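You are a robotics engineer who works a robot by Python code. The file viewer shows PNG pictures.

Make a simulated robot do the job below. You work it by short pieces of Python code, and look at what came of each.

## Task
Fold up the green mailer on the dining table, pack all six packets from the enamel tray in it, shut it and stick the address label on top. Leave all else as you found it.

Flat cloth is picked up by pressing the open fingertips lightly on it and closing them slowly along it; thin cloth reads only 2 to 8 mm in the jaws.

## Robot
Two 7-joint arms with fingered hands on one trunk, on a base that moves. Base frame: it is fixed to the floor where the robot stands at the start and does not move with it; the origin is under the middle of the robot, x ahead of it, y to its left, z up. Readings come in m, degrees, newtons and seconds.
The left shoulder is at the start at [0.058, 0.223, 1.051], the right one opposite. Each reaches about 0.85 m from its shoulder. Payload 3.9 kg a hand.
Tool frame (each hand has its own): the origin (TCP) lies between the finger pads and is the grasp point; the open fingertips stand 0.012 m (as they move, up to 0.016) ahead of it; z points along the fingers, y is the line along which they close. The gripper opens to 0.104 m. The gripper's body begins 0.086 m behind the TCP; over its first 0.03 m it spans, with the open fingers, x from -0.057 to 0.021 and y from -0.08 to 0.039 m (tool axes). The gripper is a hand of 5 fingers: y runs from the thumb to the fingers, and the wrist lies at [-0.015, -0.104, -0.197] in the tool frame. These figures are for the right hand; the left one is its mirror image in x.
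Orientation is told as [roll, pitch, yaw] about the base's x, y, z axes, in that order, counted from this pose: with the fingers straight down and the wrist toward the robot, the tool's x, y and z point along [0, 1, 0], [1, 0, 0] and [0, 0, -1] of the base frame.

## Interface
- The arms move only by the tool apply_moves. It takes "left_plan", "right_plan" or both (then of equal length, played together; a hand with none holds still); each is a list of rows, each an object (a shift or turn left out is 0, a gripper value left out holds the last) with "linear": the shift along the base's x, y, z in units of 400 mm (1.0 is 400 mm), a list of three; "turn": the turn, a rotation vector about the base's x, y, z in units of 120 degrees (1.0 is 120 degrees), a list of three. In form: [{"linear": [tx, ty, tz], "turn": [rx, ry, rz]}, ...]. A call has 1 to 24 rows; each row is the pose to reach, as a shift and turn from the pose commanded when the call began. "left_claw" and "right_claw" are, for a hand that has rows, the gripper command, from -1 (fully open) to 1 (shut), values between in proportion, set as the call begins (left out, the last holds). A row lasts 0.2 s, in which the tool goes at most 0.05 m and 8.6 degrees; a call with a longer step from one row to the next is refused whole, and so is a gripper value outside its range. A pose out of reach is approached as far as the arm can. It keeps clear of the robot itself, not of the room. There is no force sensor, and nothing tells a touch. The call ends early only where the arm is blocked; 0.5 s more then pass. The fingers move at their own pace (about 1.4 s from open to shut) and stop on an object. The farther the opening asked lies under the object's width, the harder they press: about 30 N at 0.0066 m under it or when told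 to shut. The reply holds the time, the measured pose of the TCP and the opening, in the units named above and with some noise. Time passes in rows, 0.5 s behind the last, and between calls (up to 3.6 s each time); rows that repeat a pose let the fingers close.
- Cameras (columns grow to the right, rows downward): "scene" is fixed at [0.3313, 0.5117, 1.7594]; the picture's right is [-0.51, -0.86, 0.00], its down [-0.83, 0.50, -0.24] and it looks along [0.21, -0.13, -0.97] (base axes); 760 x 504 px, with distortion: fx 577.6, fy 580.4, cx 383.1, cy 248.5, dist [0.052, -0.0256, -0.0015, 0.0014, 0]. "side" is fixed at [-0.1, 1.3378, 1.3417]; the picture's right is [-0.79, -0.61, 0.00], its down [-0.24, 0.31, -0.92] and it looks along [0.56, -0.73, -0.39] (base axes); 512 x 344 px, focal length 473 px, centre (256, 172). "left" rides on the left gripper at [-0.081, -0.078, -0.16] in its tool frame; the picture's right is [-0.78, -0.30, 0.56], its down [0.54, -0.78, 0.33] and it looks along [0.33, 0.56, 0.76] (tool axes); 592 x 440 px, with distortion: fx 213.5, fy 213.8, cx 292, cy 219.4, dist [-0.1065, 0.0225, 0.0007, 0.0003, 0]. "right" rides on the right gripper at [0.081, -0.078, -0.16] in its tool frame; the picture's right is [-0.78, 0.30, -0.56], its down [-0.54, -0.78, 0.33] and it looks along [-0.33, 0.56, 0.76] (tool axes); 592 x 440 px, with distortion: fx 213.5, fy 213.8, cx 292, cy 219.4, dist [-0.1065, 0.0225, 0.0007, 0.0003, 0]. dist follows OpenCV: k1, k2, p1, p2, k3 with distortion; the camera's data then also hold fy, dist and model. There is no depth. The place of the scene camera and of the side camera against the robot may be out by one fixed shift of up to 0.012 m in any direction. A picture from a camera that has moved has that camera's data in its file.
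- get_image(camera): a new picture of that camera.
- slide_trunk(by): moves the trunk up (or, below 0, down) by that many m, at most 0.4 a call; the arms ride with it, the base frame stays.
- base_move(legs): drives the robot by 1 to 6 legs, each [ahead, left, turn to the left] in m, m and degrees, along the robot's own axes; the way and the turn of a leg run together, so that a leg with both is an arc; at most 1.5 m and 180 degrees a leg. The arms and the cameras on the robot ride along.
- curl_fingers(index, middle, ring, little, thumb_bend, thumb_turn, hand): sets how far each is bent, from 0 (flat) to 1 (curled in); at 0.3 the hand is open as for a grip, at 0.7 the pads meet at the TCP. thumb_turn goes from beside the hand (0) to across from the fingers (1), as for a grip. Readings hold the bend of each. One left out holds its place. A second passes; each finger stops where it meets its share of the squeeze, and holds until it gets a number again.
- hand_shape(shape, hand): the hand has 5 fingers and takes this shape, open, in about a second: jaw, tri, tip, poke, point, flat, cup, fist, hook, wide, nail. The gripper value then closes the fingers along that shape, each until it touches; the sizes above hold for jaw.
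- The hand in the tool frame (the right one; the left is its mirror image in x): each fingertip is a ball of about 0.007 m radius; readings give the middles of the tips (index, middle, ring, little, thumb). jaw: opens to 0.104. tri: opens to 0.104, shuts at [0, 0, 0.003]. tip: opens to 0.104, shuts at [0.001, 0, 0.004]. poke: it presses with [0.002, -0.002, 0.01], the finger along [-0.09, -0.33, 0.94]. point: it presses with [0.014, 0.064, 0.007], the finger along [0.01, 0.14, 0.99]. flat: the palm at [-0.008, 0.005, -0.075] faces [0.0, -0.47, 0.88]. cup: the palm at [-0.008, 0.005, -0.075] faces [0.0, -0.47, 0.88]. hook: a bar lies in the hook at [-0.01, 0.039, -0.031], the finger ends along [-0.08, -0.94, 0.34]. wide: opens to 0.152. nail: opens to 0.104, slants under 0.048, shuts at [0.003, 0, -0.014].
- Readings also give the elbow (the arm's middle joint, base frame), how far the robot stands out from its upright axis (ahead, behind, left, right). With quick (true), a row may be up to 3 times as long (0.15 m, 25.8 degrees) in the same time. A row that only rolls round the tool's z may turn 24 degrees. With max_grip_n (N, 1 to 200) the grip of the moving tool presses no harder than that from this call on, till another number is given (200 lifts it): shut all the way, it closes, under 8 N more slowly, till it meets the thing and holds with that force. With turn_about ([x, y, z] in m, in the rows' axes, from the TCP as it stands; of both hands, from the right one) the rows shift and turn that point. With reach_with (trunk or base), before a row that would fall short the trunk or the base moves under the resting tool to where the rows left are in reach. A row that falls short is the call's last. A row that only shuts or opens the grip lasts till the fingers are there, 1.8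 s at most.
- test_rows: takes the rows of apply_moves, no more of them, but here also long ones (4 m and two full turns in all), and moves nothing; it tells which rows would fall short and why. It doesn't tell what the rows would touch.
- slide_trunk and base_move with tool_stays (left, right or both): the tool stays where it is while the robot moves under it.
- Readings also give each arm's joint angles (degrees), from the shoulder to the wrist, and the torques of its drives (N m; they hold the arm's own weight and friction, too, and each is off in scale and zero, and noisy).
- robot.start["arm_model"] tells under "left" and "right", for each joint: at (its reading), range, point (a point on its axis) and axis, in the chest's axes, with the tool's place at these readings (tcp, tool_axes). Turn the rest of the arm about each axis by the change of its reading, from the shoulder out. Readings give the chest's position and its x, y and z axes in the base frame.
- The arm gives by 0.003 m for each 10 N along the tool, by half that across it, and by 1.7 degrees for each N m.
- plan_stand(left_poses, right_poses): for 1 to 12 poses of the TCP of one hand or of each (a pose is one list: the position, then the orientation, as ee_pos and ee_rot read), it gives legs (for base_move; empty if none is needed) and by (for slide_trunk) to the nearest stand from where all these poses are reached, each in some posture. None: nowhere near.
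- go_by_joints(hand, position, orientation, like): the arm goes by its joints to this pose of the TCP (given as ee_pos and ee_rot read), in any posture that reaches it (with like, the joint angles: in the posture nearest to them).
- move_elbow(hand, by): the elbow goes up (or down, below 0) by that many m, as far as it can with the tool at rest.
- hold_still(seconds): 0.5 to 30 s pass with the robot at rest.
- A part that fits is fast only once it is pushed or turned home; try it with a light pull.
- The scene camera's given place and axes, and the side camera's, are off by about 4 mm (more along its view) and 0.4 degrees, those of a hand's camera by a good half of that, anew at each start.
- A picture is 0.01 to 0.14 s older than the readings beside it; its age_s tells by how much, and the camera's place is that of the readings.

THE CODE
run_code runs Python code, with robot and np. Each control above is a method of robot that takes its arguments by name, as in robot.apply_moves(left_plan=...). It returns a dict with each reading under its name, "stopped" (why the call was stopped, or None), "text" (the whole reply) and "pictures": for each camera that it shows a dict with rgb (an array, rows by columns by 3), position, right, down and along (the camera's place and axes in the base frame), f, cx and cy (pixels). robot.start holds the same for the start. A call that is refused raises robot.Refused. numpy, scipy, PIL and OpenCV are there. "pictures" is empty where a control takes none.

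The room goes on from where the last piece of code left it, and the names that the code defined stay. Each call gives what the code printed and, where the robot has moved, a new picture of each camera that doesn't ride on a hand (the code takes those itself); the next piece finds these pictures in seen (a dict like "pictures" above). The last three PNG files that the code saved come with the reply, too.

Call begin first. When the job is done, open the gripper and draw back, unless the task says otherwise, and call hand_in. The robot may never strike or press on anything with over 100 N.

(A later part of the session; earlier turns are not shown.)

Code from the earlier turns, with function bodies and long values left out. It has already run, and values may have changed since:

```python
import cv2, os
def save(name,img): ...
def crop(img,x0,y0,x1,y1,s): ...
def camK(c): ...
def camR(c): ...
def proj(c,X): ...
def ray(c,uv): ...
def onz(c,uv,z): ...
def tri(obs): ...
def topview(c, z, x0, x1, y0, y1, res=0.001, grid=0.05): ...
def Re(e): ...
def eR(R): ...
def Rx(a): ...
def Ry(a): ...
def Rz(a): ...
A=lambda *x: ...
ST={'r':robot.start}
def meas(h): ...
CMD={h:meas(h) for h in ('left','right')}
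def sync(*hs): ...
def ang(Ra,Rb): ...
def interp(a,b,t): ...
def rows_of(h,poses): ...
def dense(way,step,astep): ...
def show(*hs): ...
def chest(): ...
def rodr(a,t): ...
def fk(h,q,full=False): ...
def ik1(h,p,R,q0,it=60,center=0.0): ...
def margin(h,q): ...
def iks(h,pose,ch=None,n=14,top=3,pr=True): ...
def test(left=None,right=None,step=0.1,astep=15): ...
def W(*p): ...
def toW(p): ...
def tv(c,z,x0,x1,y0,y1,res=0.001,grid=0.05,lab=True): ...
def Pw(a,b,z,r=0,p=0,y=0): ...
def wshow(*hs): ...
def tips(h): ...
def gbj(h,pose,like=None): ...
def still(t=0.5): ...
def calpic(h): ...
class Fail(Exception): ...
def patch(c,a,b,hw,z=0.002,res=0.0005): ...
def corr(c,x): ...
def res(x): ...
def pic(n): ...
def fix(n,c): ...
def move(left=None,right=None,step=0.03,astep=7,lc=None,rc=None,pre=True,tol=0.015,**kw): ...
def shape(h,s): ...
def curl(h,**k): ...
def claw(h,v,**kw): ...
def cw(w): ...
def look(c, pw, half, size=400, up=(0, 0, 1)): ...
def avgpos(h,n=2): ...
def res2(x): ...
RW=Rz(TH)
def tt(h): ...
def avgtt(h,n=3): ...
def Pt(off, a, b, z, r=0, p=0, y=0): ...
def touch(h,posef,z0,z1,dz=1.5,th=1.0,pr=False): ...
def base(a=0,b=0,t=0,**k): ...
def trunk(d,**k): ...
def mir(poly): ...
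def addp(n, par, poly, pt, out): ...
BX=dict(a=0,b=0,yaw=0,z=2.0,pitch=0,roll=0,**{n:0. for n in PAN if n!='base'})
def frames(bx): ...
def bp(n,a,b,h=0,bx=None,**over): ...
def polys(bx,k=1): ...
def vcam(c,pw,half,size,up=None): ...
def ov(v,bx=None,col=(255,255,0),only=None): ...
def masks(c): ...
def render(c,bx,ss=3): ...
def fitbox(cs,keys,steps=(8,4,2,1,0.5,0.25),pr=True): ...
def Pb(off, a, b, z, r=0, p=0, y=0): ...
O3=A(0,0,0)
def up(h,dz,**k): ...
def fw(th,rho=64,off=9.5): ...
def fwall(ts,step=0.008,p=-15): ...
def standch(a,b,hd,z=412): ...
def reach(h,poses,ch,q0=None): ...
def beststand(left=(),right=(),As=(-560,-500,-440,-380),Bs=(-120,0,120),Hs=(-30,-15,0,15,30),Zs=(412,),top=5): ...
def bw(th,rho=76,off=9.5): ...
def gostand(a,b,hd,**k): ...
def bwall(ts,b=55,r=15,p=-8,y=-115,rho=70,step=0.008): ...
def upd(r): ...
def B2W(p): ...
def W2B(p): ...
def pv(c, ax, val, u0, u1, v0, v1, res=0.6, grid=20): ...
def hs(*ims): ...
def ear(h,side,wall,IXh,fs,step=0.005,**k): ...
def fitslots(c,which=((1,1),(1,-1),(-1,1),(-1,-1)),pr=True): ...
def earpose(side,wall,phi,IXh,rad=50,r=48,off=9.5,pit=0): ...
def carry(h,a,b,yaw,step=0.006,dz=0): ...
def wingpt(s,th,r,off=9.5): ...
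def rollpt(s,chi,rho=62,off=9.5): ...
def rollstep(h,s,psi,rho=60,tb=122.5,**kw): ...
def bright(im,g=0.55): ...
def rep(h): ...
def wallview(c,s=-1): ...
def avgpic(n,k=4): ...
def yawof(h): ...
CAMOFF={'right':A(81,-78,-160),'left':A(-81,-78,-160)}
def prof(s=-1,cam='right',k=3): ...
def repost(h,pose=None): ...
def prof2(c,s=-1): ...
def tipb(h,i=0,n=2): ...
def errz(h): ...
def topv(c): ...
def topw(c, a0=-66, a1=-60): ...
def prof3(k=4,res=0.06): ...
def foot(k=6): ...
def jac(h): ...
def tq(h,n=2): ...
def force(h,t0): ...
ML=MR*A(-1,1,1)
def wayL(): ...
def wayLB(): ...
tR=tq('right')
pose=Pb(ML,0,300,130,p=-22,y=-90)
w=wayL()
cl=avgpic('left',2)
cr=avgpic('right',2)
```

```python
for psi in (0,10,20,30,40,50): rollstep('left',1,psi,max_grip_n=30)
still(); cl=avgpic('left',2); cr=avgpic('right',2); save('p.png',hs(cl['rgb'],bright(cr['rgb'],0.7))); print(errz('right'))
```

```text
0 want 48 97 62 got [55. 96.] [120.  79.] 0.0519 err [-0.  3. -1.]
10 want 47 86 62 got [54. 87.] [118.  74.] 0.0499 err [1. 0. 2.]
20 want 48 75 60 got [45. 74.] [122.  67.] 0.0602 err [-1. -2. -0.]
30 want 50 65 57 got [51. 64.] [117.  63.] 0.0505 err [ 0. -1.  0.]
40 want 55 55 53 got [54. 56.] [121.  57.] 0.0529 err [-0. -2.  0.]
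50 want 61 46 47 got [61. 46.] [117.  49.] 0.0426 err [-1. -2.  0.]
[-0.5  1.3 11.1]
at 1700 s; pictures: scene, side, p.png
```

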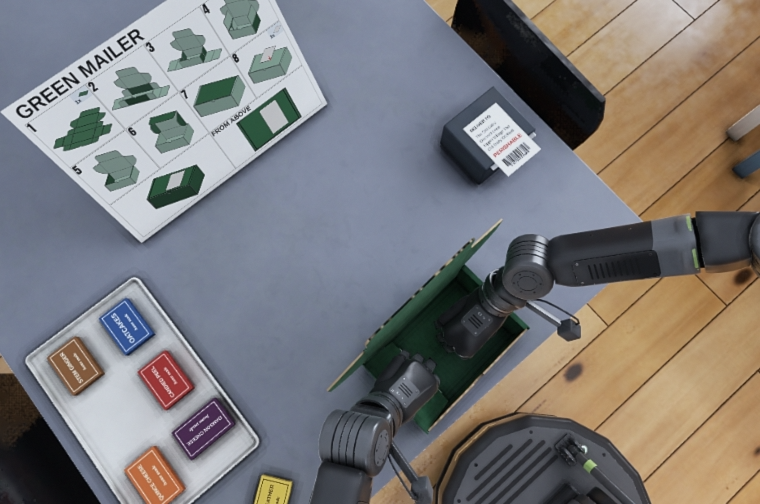

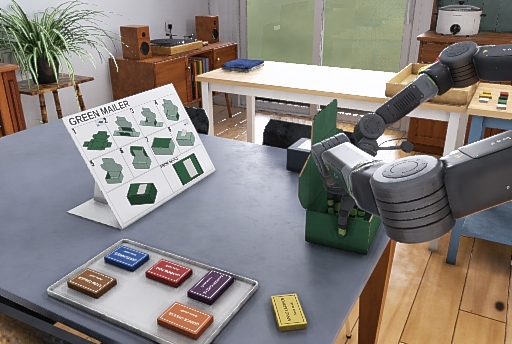

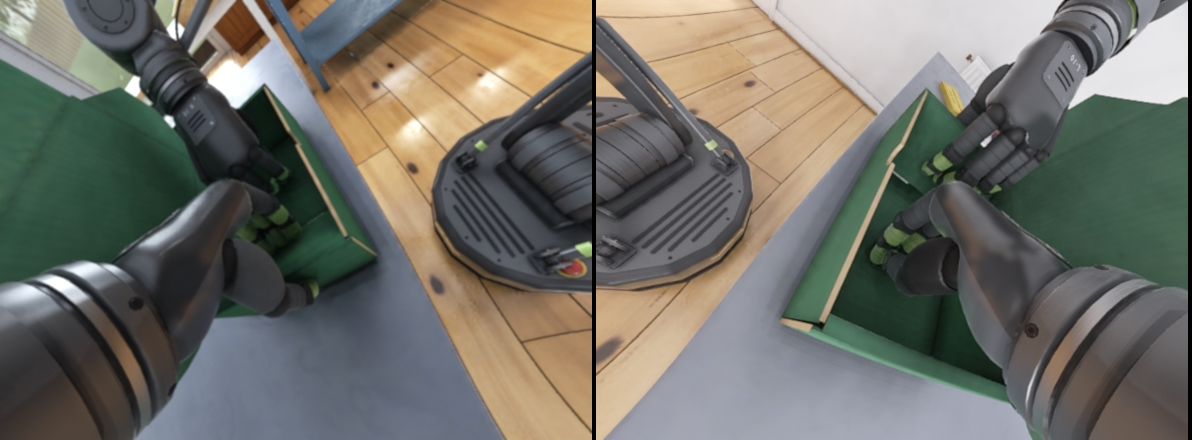

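```python
BX['b']-=3
def rollstep2(psi,rho,dy,tb=121.5,**kw):
    fb,fz=rollpt(1,90+psi,rho); p=np.interp(psi,[0,15,30,45,60,75,90],[-15,-9,-2,3,4,3,0])
    d=(tb-fb)/np.cos(np.radians(p)); w=d-15
    mb=(tb+fb)/2; mz=fz+(tb-fb)/2*np.tan(np.radians(p))
    move(left=Pb(A(0,0,3.5),-10,mb,mz,p=p,y=-90+dy),lc=cw(w),step=0.004,astep=3,**kw); still()
    t=W2B(tips('left')); print(psi,'want',round(fb),round(fz),round(w),'got',np.round(t[1,1:]),np.round(t[4,1:]),ST['r']['left_width'],errz('left'))
for psi,rho,dy in ((58,62,0),(66,64,-2),(73,66,-4),(79,67,-7),(84,67,-10)): rollstep2(psi,rho,dy,max_grip_n=40)
cl=avgpic('left',2); cr=avgpic('right',2); save('p.png',hs(bright(cl['rgb'],0.7),bright(cr['rgb'],0.7))); print(errz('right'))
```

```text
58 want 65 37 41 got [62. 37.] [121.  41.] 0.0406 [-1.4 -3.3 -0.5]
66 want 71 30 35 got [69. 29.] [120.  33.] 0.0336 [-1.5 -1.8  0.1]
73 want 78 24 29 got [76. 24.] [120.  28.] 0.0306 [-0.5 -1.4  0.6]
79 want 84 20 23 got [82. 21.] [120.  23.] 0.0252 [-0.1 -0.6  1. ]
84 want 90 18 17 got [88. 18.] [116.  20.] 0.0156 [-0.9 -1.6 -0.3]
[ 0.2  0.9 11.1]
at 1707 s; pictures: scene, side, p.png
```

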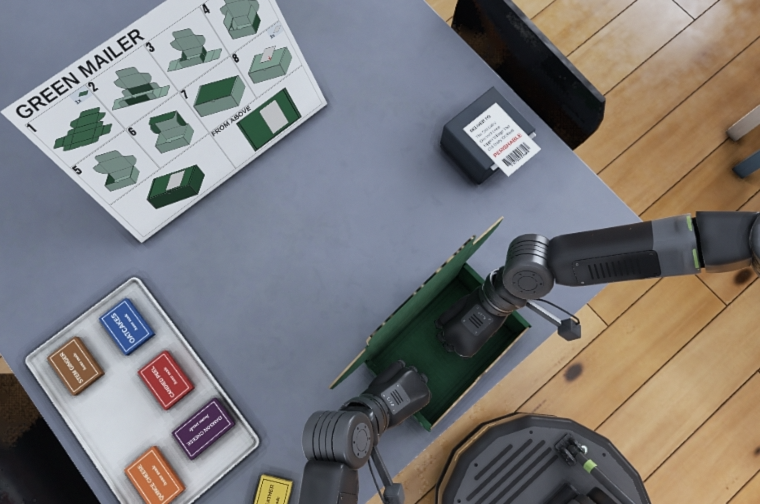

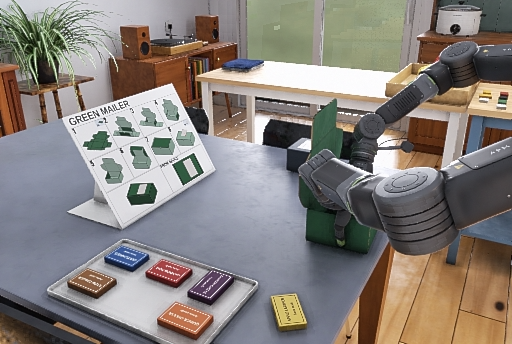

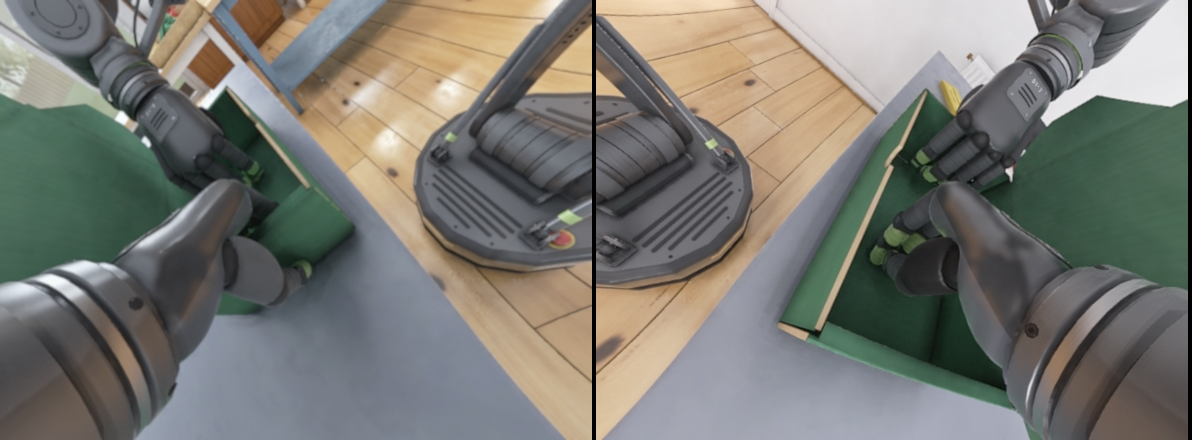

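```python
BX['b']-=4.5
move(left=Pb(A(0,0,3.5),-10,108.5,15,p=0,y=-103),lc=1,step=0.003,astep=2,max_grip_n=55); still(2); rep('left'); print(np.round(W2B(tips('left')),1))
move(right=[Pb(O3,-14,-38,25,y=90)],step=0.006,tol=0.03); still(1); rep('left')
move(right=[Pb(O3,-15,-40,125,y=90),Pb(O3,-25,-130,140,y=70)],step=0.02); still()
cs=avgpic('scene',3); cd=avgpic('side',3); cr=avgpic('right',3)
BX.update(oL=90,sL=90,iL=90); fitbox([cs,cd,cr],['a','b','yaw','lid'],steps=(4,2,1,0.5))
save('p.png',hs(bright(ov(cr),0.7),ov(vcam(cs,B2W(A(0,20,60)),200,440))))
```

```text
0.0095 [[0.4, 99.6, 17.7], [-9.8, 118.3, 17.8]] err [1.5 0.3 0.4] 0.6
[[-19.1 100.1  15.5]
 [  0.4  99.6  17.7]
 [ 16.7  98.5  21.4]
 [ 30.   88.3  30.4]
 [ -9.8 118.3  17.8]]
0.0098 [[-0.7, 93.1, 18.8], [-8.8, 112.8, 18.4]] err [ 1.  -3.5  1.3] 0.4
{'a': -103.0, 'b': -41.0, 'yaw': -6.5, 'lid': 3.8} 22943
at 1717 s; pictures: scene, side, p.png
```

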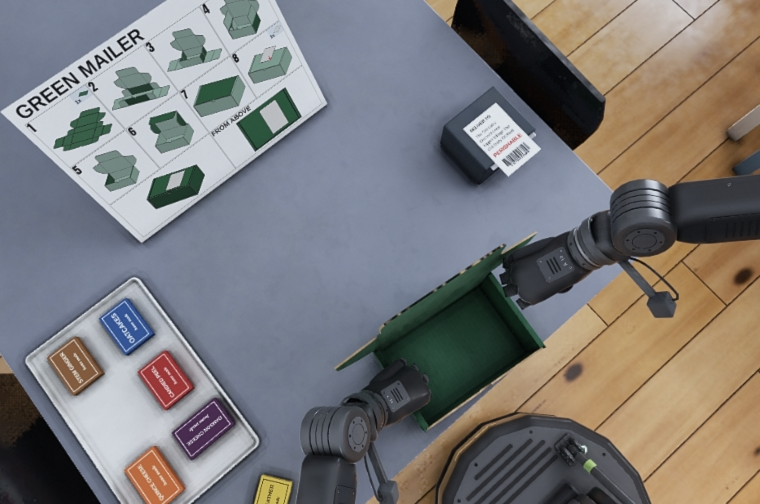

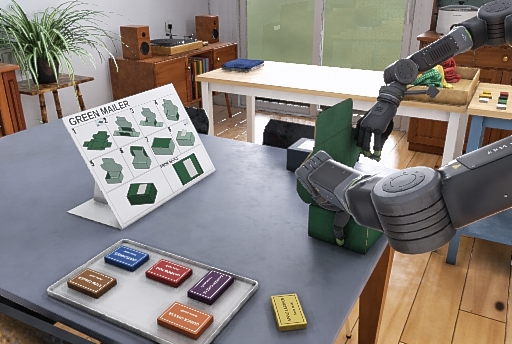

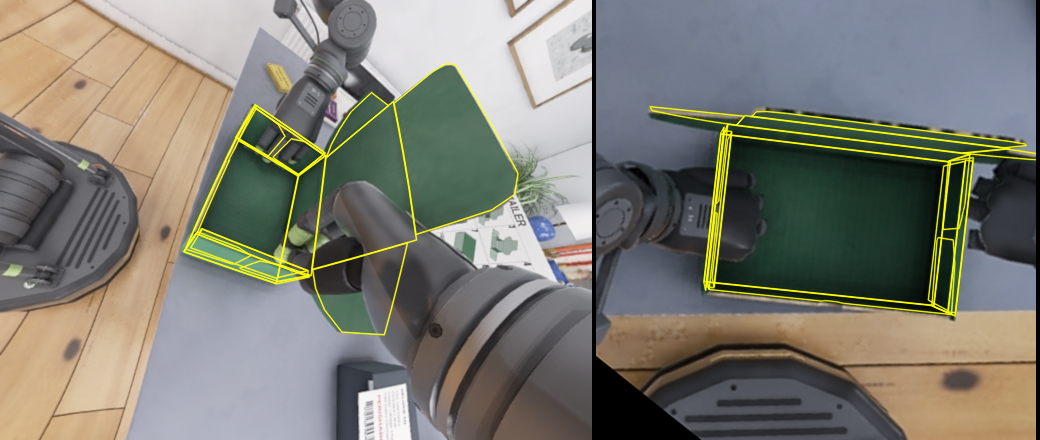

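```python
p,R=CMD['right']; move(right=(p+RW@A(-0.05,-0.03,0.02),R),step=0.02)
print(np.round(W2B(tips('left')),1)); rep('left')
carry('left',-88,-25,0)
shape('right','fist')
tg=Pb(CAMOFF['right'],-110,-5,150,p=-55,y=62)
print(np.round(W2B(toW(tg[0])*1000)), reach('right',[tg],chest()))
```

```text
[[-27.7 100.6  16.3]
 [ -9.9 100.9  18.5]
 [  7.1 100.6  20.1]
 [ 21.5  97.9  31.5]
 [-17.6 119.2  18.8]]
0.0102 [[-9.9, 100.9, 18.5], [-17.6, 119.2, 18.8]] err [ 0.7 -2.9  1.6] 0.3
[ 44. 112. 122.] [47.2054]
at 1722 s; pictures: scene, side
```

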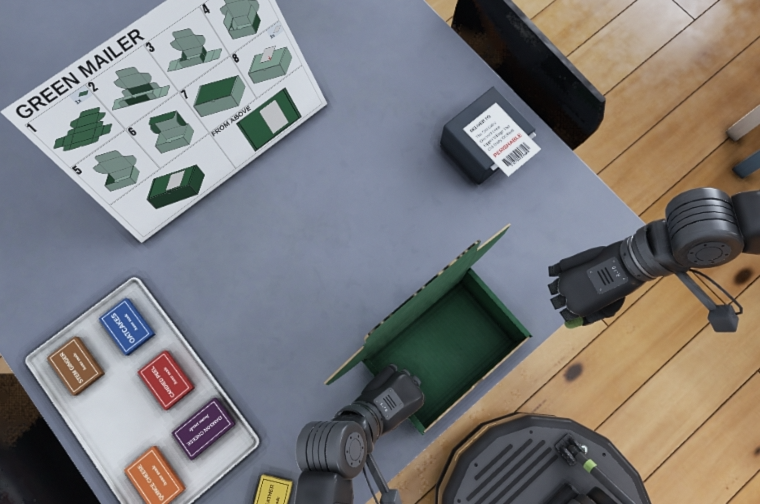

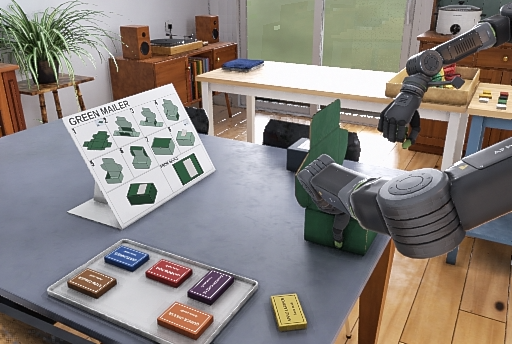

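```python
for i in range(7): still(30)
rep('left')
move(right=[Pb(O3,-40,-60,150,p=-10,y=75),Pb(O3,-30,-5,120,p=-15,y=75)],step=0.02); still()
def footL(k=6): return bright(look(avgpic('right',k),B2W(A(-40,104,30)),65,500),0.45)
f0=footL()
claw('left',1,max_grip_n=10); still(1.5); rep('left')
claw('left',cw(34),max_grip_n=30); still(2); rep('left')
f1=footL()
save('q.png',hs(f0,f1))
```

```text
0.0104 [[-9.6, 99.9, 19.0], [-17.0, 117.7, 18.5]] err [ 0.7 -3.7  1.1] 0.4
0.0096 [[-9.4, 98.6, 17.2], [-17.3, 120.5, 18.0]] err [ 0.6 -3.8  1.5] 0.5
0.0361 [[-13.0, 87.0, 13.6], [-21.1, 137.1, 15.2]] err [-1.5 -2.3 -0.9] 0.4
at 1941 s; pictures: scene, side, q.png
```

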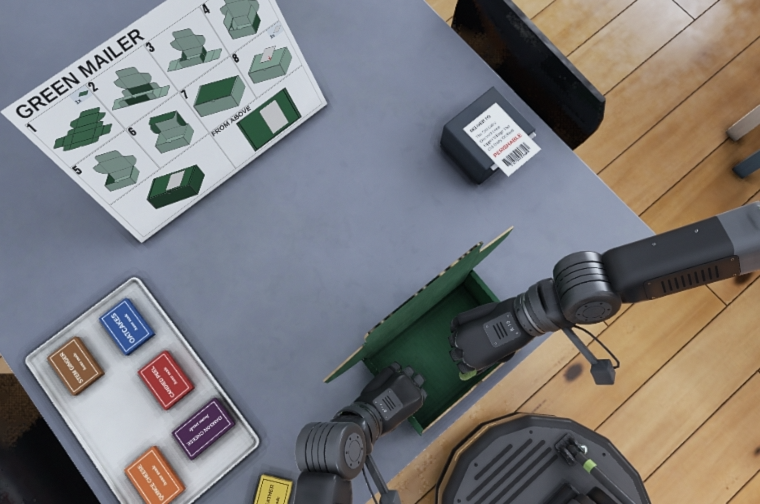

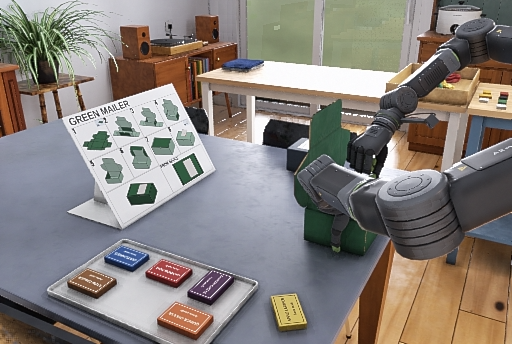

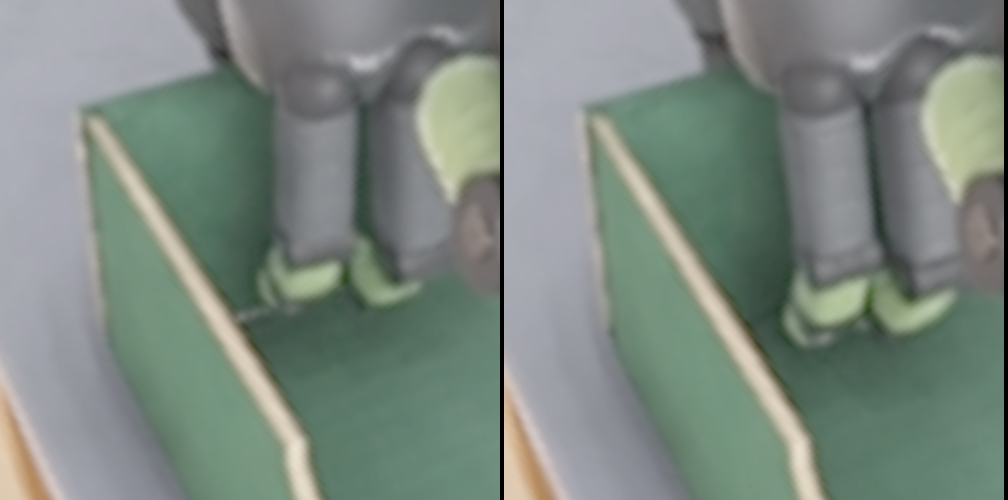

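```python
p,R=CMD['left']
move(left=[(p+RW@A(0,0,0.04),R),(p+RW@A(-0.01,0,0.115),R)],step=0.015)
shape('left','fist')
f2=footL()
move(left=[Pb(O3,-50,230,130,p=-15,y=-55),Pb(CAMOFF['left'],-175,120,130,p=-45,y=12)],step=0.025)
cs=avgpic('scene',3); cd=avgpic('side',3); cr=avgpic('right',3); cl=avgpic('left',3)
fitbox([cs,cd,cr,cl],['a','b','yaw','lid'],steps=(4,2,1,0.5))
move(left=[Pb(CAMOFF['left'],-165,110,100,p=-52,y=10),Pb(CAMOFF['left'],-122,110,88,p=-55,y=10)],step=0.02); still(); wshow('left')
def prof3L(k=4,res=0.06): 
    c=avgpic('left',k); return bright(pv(c,'a',-69,98,124,72,95,res=res,grid=5),0.7)
save('q.png',hs(f2,prof3L(4,0.05),avgpic('left',1)['rgb']))
```

```text
{'a': -99.0, 'b': -29.5, 'yaw': -0.6, 'lid': 1.2} 63786
left [-59.9 188.8  61.6] [ -0.2 -55.2   9.9] err [-0.3 -1.6  1.5] 0.4 w 0.0959 q [  3  25 -35 102 -74 -46  95] el [-533  335  120]
at 1950 s; pictures: scene, side, q.png
```

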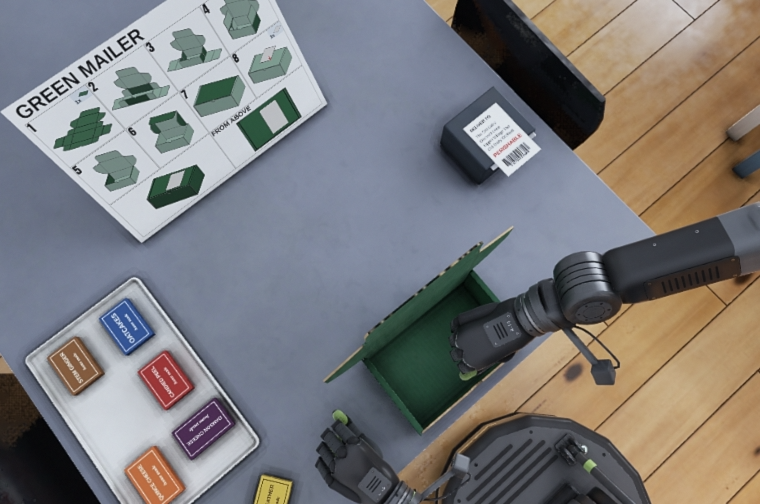

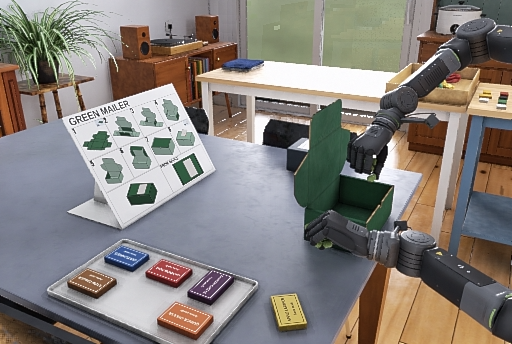

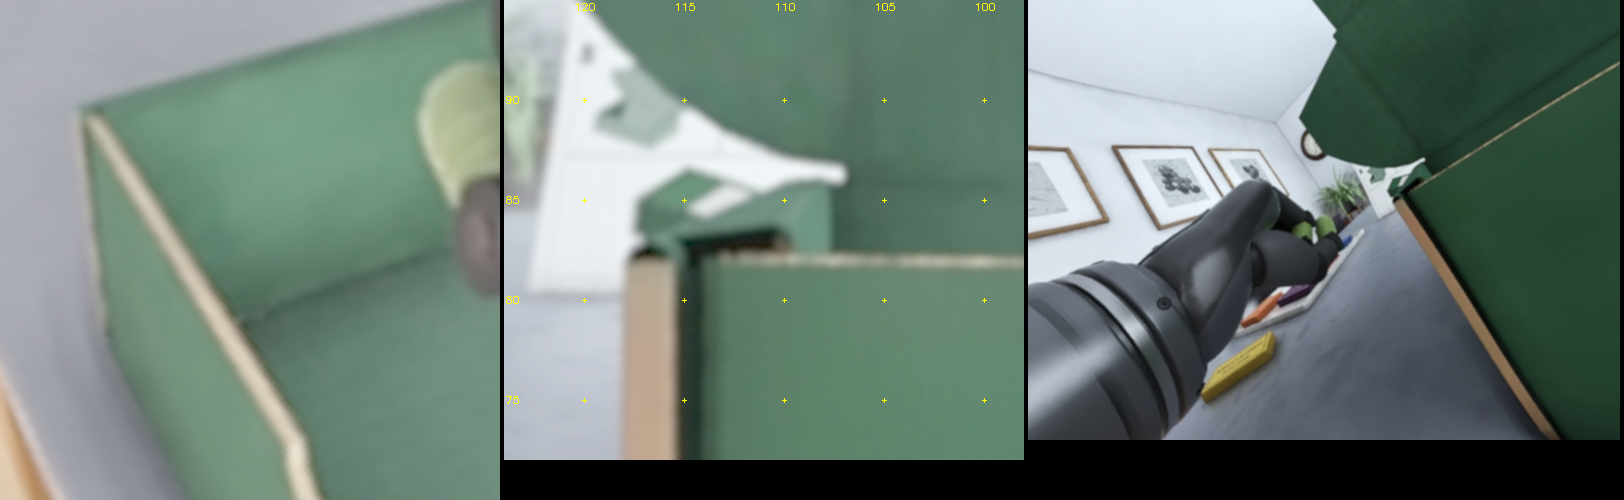

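```python
FPR=A(-15,0,-18)
move(right=[Pb(FPR,-10,60,135,p=-25,y=85)],step=0.02)
curl('right',thumb_bend=0.0,thumb_turn=0.0); still(1)
move(right=[Pb(FPR,-6,110,110,p=-25,y=88),Pb(FPR,-6,110,78,p=-25,y=88)],step=0.01); t0=tq('right')
ims=[prof3L(2,0.07)]
for z in (68,58,50):
    move(right=Pb(FPR,-6,110,z,p=-25,y=88),step=0.004,tol=0.04,pre=False); F=force('right',t0)
    print(z,errz('right'),F); ims.append(prof3L(2,0.07))
    if abs(F[2])>40: break
for i in range(3): still(30)
ims.append(prof3L(2,0.07))
move(right=Pb(FPR,-6,110,85,p=-25,y=88),step=0.004,tol=0.04,pre=False); still(2); ims.append(prof3L(2,0.07))
save('q.png',np.vstack([hs(*ims[:3]),hs(*(ims[3:]+[ims[-1]]*3)[:3])]))
```

```text
68 [-1.7 -0.3  4.3] [-0.3 -0.9 -5.1]
58 [-1.8  0.5 13. ] [ -0.5   0.3 -18.2]
50 [-1.   1.8 20.2] [  0.9   0.3 -29.9]
at 2058 s; pictures: scene, side, q.png
```

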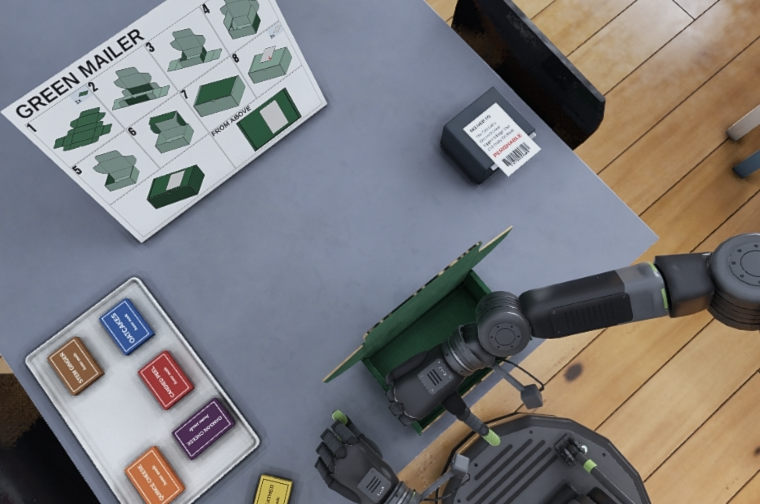

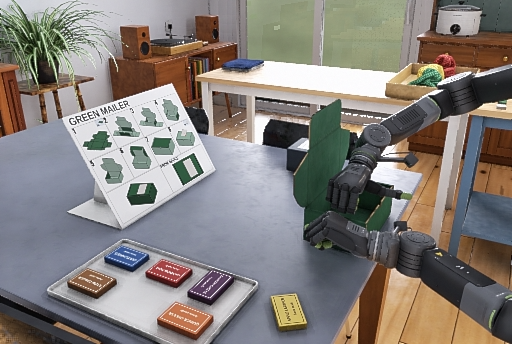

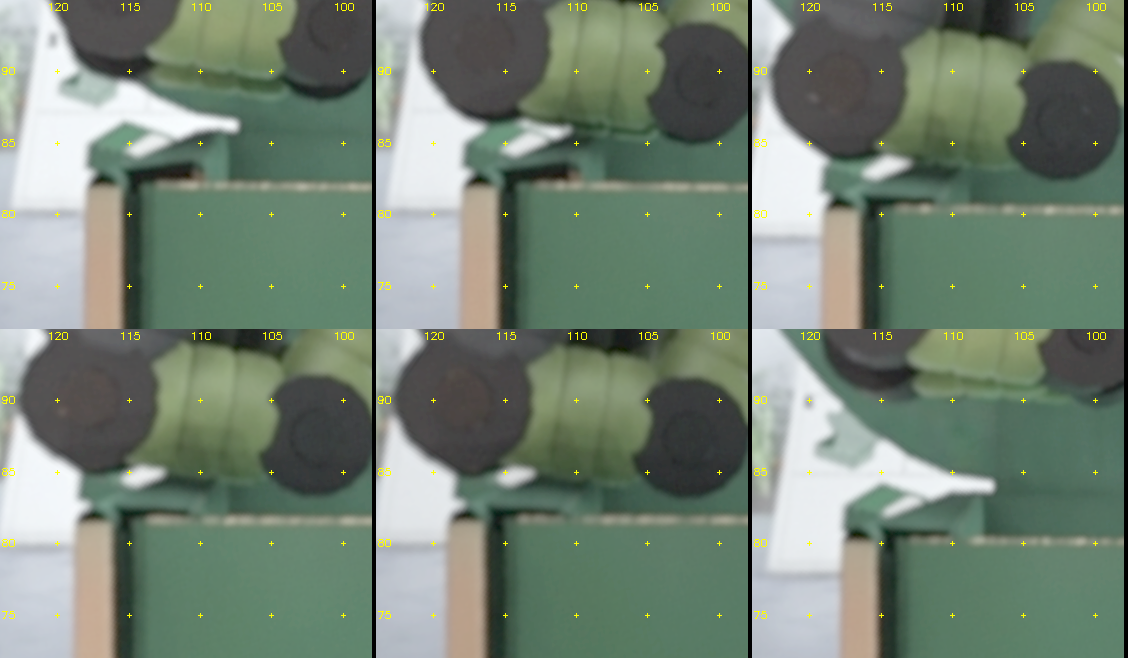

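```python
move(right=[Pb(FPR,-15,90,135,p=-25,y=85)],step=0.02)
curl('right',thumb_bend=0.85,thumb_turn=0.85)
move(right=[Pb(FPR,-30,-60,160,p=-20,y=75),Pb(FPR,-50,-230,170,p=-20,y=55)],step=0.03)
move(left=[Pb(CAMOFF['left'],-175,140,130,p=-45,y=10),Pw(-110,300,170,p=-15,y=-20)],step=0.025); still(); wshow()
cs=avgpic('scene',6); cd=avgpic('side',6); cl=avgpic('left',4)
save('q.png',hs(tv(cs,0.021,-0.2,0.38,0.26,0.54,res=0.0006),tv(cd,0.021,-0.2,0.38,0.26,0.54,res=0.0006),tv(cl,0.021,-0.2,0.38,0.26,0.54,res=0.0006)))
```

```text
left [-111.5  297.9  169.4] [  0.3 -15.2 -19.8] err [-1.5 -2.1 -0.6] 0.5 w 0.0959 q [ 31  79 -40 120  54 -38  29] el [-500  526  362]
right [-163.6 -247.3  154.7] [ -0.1 -20.2  54.3] err [-3.5 -2.1  1.6] 0.2 w 0.0384 q [  86   81 -106  118  119  -19  -48] el [-482 -558  405]
at 2066 s; pictures: scene, side, q.png
```

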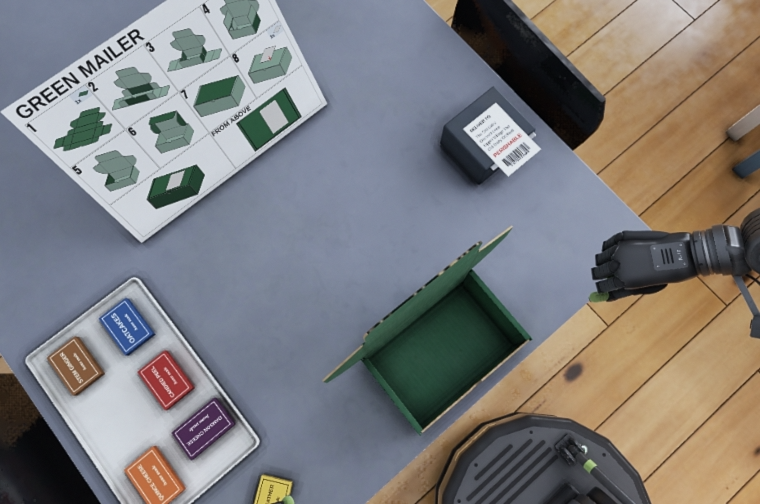

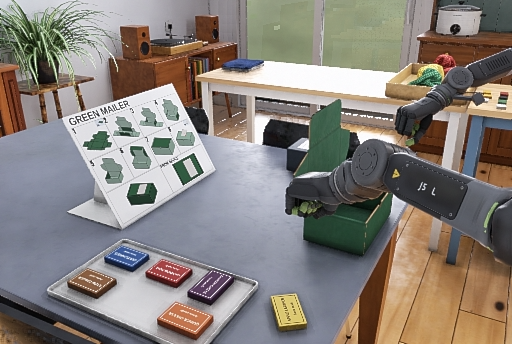

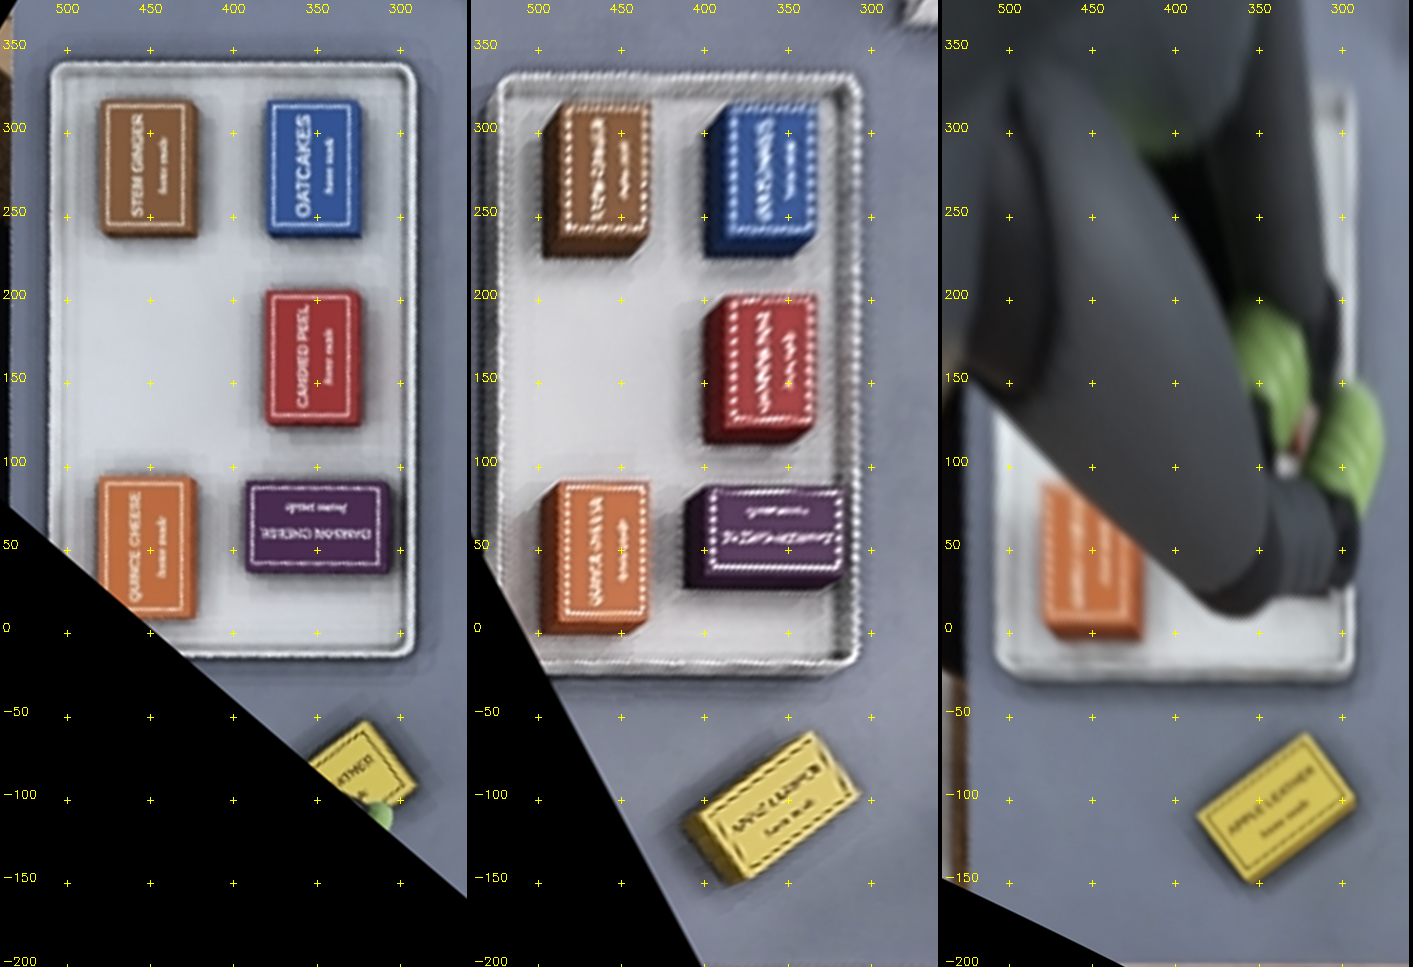

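```python
PK={'yellow':(-98,340,38.4,0),'purple':(64,351,0,3.5),'red':(166,353.5,-90,3.5),'orange':(51.5,453,-90,3.5),'blue':(280,353.5,-90,3.5),'brown':(280,452.5,-90,3.5)}
shape('left','tri'); claw('left',cw(66),max_grip_n=10); print(np.round(avgtt('left'),1))
shape('left','jaw'); claw('left',cw(66),max_grip_n=10); print(np.round(avgtt('left'),1))
PLc=[Pb(O3,-3,42,17,y=-90),Pb(O3,-3,-42,17,y=-90),Pb(O3,-3,-42,140,y=-90),Pb(O3,-3,42,140,y=-90)]
for n,(a,b,y,z) in PK.items():
    print(n); beststand([Pw(a,b,15,y=y),Pw(a,b,130,y=y)]+PLc,As=(-590,-520,-450,-380),Bs=(-16,80,180,280),Hs=(-20,0,20),top=2)
```

```text
[[ -8.8  40.4   4.2]
 [  8.9  40.1   4.4]
 [ 24.6  -7.3 -55.3]
 [ 36.8  -7.9 -61.8]
 [  0.3 -41.1   3.6]]
[[ -5.9  40.    4.2]
 [ 10.4  41.    3.9]
 [ 28.3  40.2   0.6]
 [ 41.1  43.1 -12. ]
 [ -0.3 -41.6   2.4]]
yellow
25 -590 -16 0 412 [36. 25. 50. 38. 42. 53.] [99]
19 -520 -16 20 412 [33. 23. 31. 19. 22. 34.] [99]
purple
42 -590 80 -20 412 [58. 49. 52. 49. 52. 42.] [99]
38 -520 -16 0 412 [64. 53. 48. 43. 44. 38.] [99]
red
28 -450 180 -20 412 [47. 40. 38. 36. 37. 28.] [99]
18 -380 180 -20 412 [57. 48. 29. 33. 33. 18.] [99]
orange
35 -520 180 -20 412 [48. 40. 49. 35. 38. 40.] [99]
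30 -450 80 0 412 [35. 30. 41. 32. 32. 31.] [99]
blue
18 -380 180 -20 412 [27. 36. 29. 34. 33. 18.] [99]
17 -380 280 -20 412 [30. 41. 31. 17. 17. 31.] [99]
brown
17 -380 280 -20 412 [27. 36. 31. 17. 17. 31.] [99]
9 -380 180 -20 412 [ 9. 29. 29. 34. 33. 18.] [99]
at 2074 s; pictures: scene, side
```

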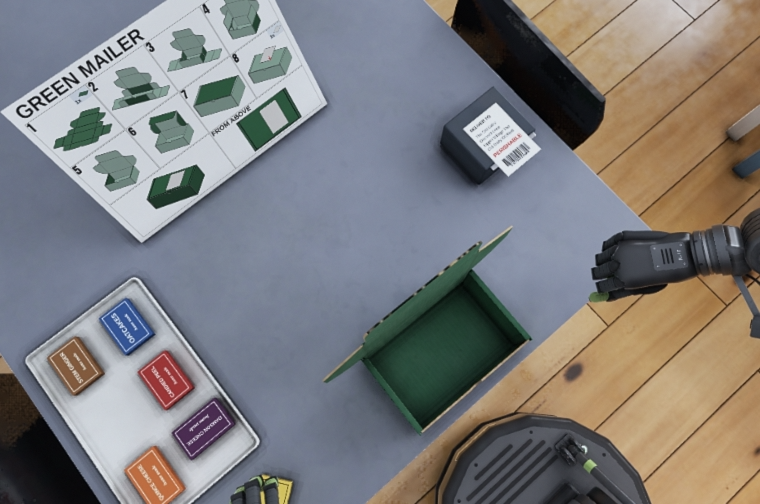

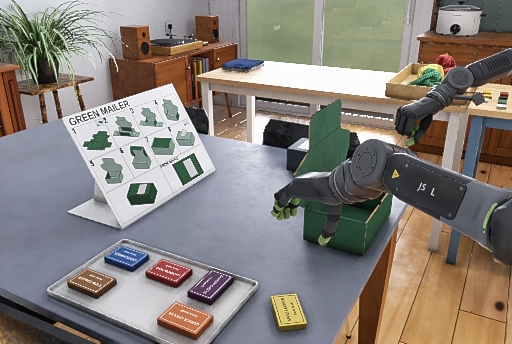

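```python
shape('left','tri'); claw('left',cw(70),max_grip_n=10)
def hover(n,z=70):
    a,b,y,z0=PK[n]
    move(left=[Pw(a,b,130,y=y),Pw(a,b,z,y=y)],step=0.03); still(); c=avgpic('left',3)
    im=tv(c,(z0+14)/1000,(a-70)/1000,(a+70)/1000,(b-70)/1000,(b+70)/1000,res=0.0003,grid=0.02)
    for t in tips('left')[[0,1,4]]: cv2.circle(im,(int((b+70-t[1])/0.3),int((a+70-t[0])/0.3)),23,(255,0,0),1)
    wshow('left'); return im
save('q.png',hover('yellow'))
```

```text
left [-98.5 339.2  71.5] [ 0.3  0.1 38.4] err [-0.5 -0.8  1.5] 0.3 w 0.0695 q [ 34  54 -43 109  24 -88  78] el [-433  468  253]
at 2079 s; pictures: scene, side, q.png
```

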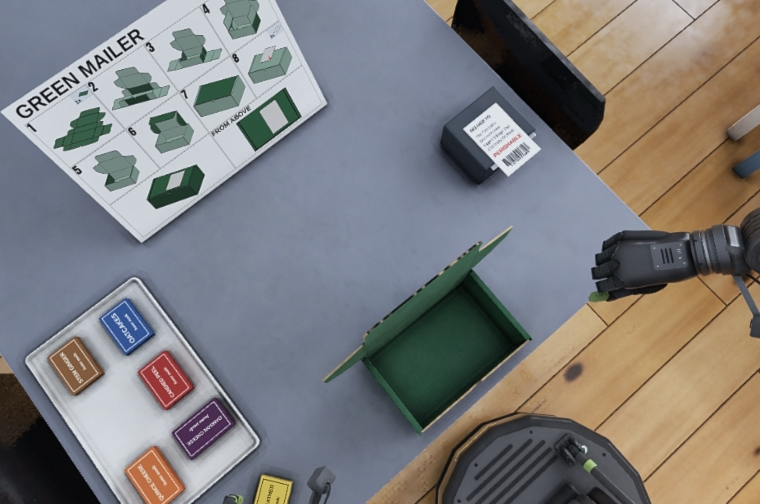

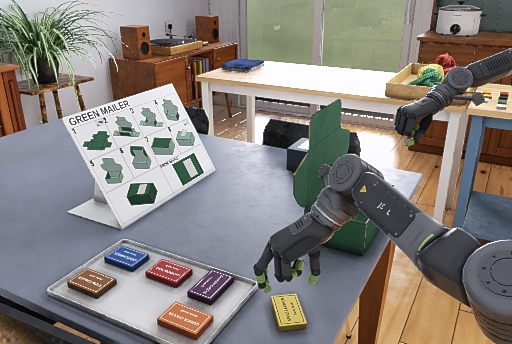

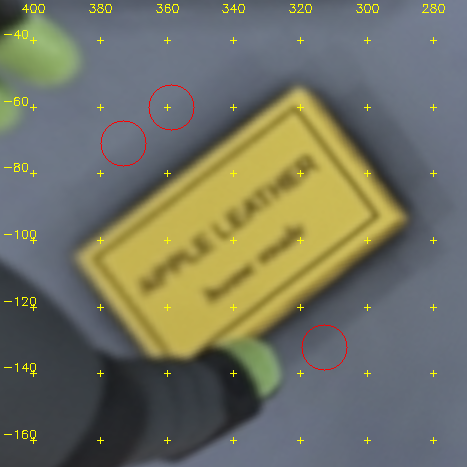

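```python
def grab(n,da=0,db=0):
    a,b,y,z0=PK[n]; a+=da; b+=db
    move(left=Pw(a,b,z0+24,y=y),step=0.015); move(left=Pw(a,b,z0+13,y=y),step=0.005); still(); print('down',errz('left'))
    claw('left',1,max_grip_n=10); still(1); print('w',ST['r']['left_width'])
    move(left=Pw(a,b,z0+35,y=y),step=0.008); move(left=Pw(a,b,135,y=y),step=0.025); still(); print('w up',ST['r']['left_width'])
    assert 0.040<ST['r']['left_width']<0.058
def tobox(bb,aa=-3):
    move(left=[Pb(O3,aa-10,200,140,y=-70),Pb(O3,aa,bb,135,y=-90)],step=0.03); still()
def lower(bb,layer,aa=-3):
    z=3+13+14*layer+9
    move(left=Pb(O3,aa,bb,z,y=-90),step=0.015); t0=tq('left'); e0=errz('left')[2]
    while z>3+13+14*layer-7:
        z-=2; move(left=Pb(O3,aa,bb,z,y=-90),step=0.004,pre=False); F=force('left',t0); e=errz('left')[2]-e0
        if F[2]<-2.2: break
    print('placed at',z,F,round(e,1))
    claw('left',cw(64),max_grip_n=10); still(1)
    move(left=Pb(O3,aa,bb,z+25,y=-90),step=0.008); move(left=Pb(O3,aa,bb,135,y=-90),step=0.02)
grab('yellow',0.5,-1.5); tobox(-42); wshow('left')
cs=avgpic('scene',2); cl=avgpic('left',2)
save('q.png',hs(bright(ov(cl),0.7),ov(vcam(cs,B2W(A(0,0,60)),200,440))))
```

```text
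down [ 0.  -2.8  0.2]
w 0.0435
w up 0.0429
left [-103.2  -73.6  135.6] [  0.1   0.  -90.4] err [-0.7 -2.1  0.6] 0.3 w 0.0435 q [ 62  13 -60  82  77 -74 -34] el [-268  267  267]
at 2094 s; pictures: scene, side, q.png
```

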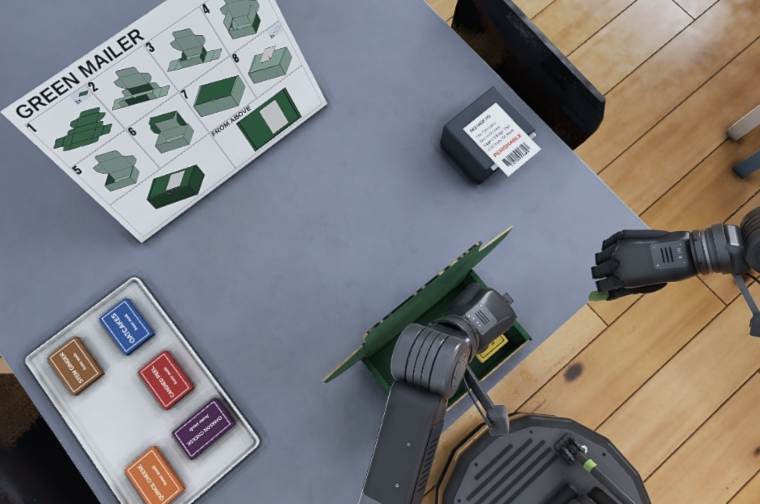

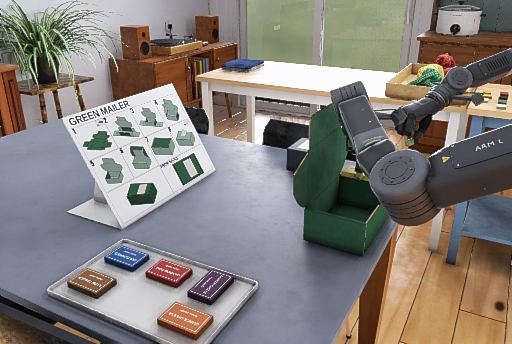

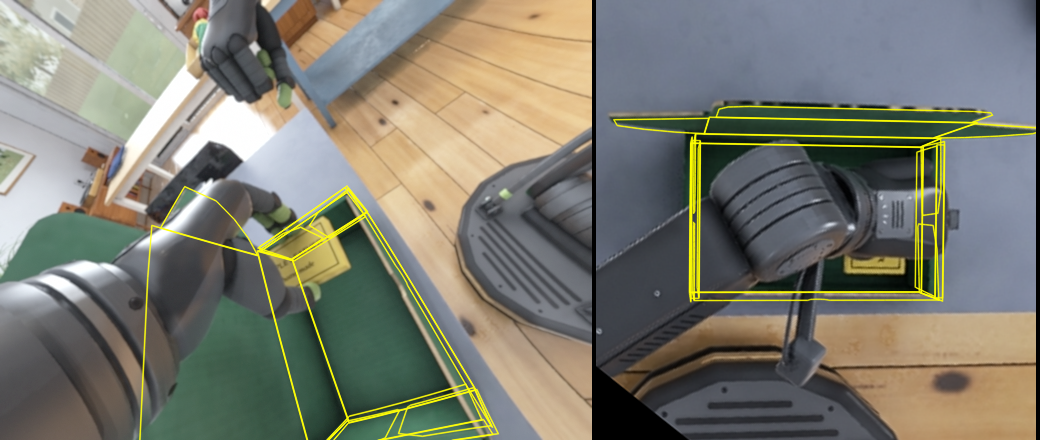

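```python
BX.update(F=90,B=90,lid=0,eFR=90,eBR=90); cr=avgpic('right',2); cd=avgpic('side',2)
fitbox([cs,cd,cl,cr],['a','b','yaw','lid'],steps=(4,2,1,0.5))
im=bright(ov(cl),0.7)
move(left=Pb(O3,-3,-38,135,y=-90)); lower(-38,0)
cl=avgpic('left',2)
move(left=[Pb(O3,-13,200,140,y=-70)],step=0.03)
claw('left',cw(70),max_grip_n=10)
save('q.png',hs(im,bright(cl['rgb'],0.7),hover('purple')))
```

```text
{'a': -94.5, 'b': -24.5, 'yaw': -1.0, 'lid': -1.5} 41738
placed at 15 [-0.4 -0.9 -3. ] -0.2
left [ 62.9 350.3  69. ] [0.3 0.  0. ] err [-1.1 -0.7 -1. ] 0.3 w 0.0707 q [ 54  41 -47  65  49 -55  15] el [-340  414  270]
at 2117 s; pictures: scene, side, q.png
```

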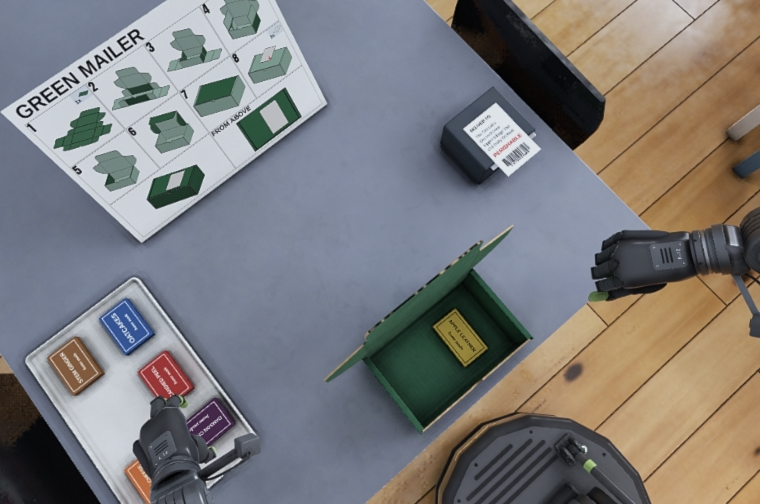

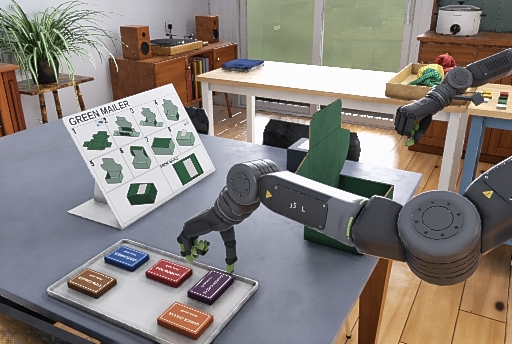

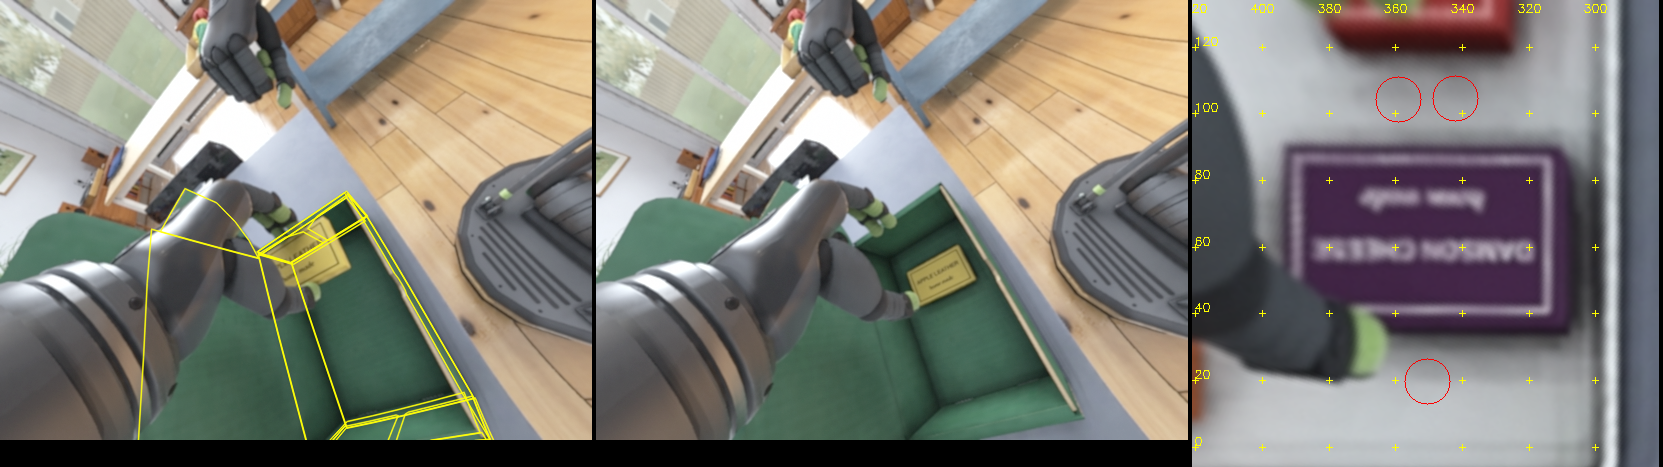

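```python
grab('purple',1,1); tobox(38); lower(38,0)
move(left=[Pb(O3,-13,200,150,y=-75),Pw(-60,300,150,y=-85)],step=0.03)
claw('left',cw(68),max_grip_n=10)
# park the right hand further out before the base moves
p,R=CMD['right']; move(right=(p+RW@A(-0.06,-0.12,0.03),R),step=0.03); wshow()
cs=avgpic('scene',2); save('q.png',ov(vcam(cs,B2W(A(0,0,30)),150,500),only=['base']))
```

```text
down [-0.1 -1.5  0.3]
w 0.049
w up 0.0487
placed at 13 [-0.1 -1.  -4.2] 2.2
left [-62.6 298.3 151.2] [  0.1  -0.2 -84.7] err [-2.6 -1.7  1.2] 0.4 w 0.0664 q [ 60  49 -46  71  99 -88 -70] el [-353  449  305]
right [-222.7 -365.6  184.9] [  0.  -20.2  54.4] err [-2.7 -0.4  1.8] 0.2 w 0.0384 q [  87  102 -100  115  140  -41  -73] el [-597 -562  413]
at 2151 s; pictures: scene, side, q.png
```

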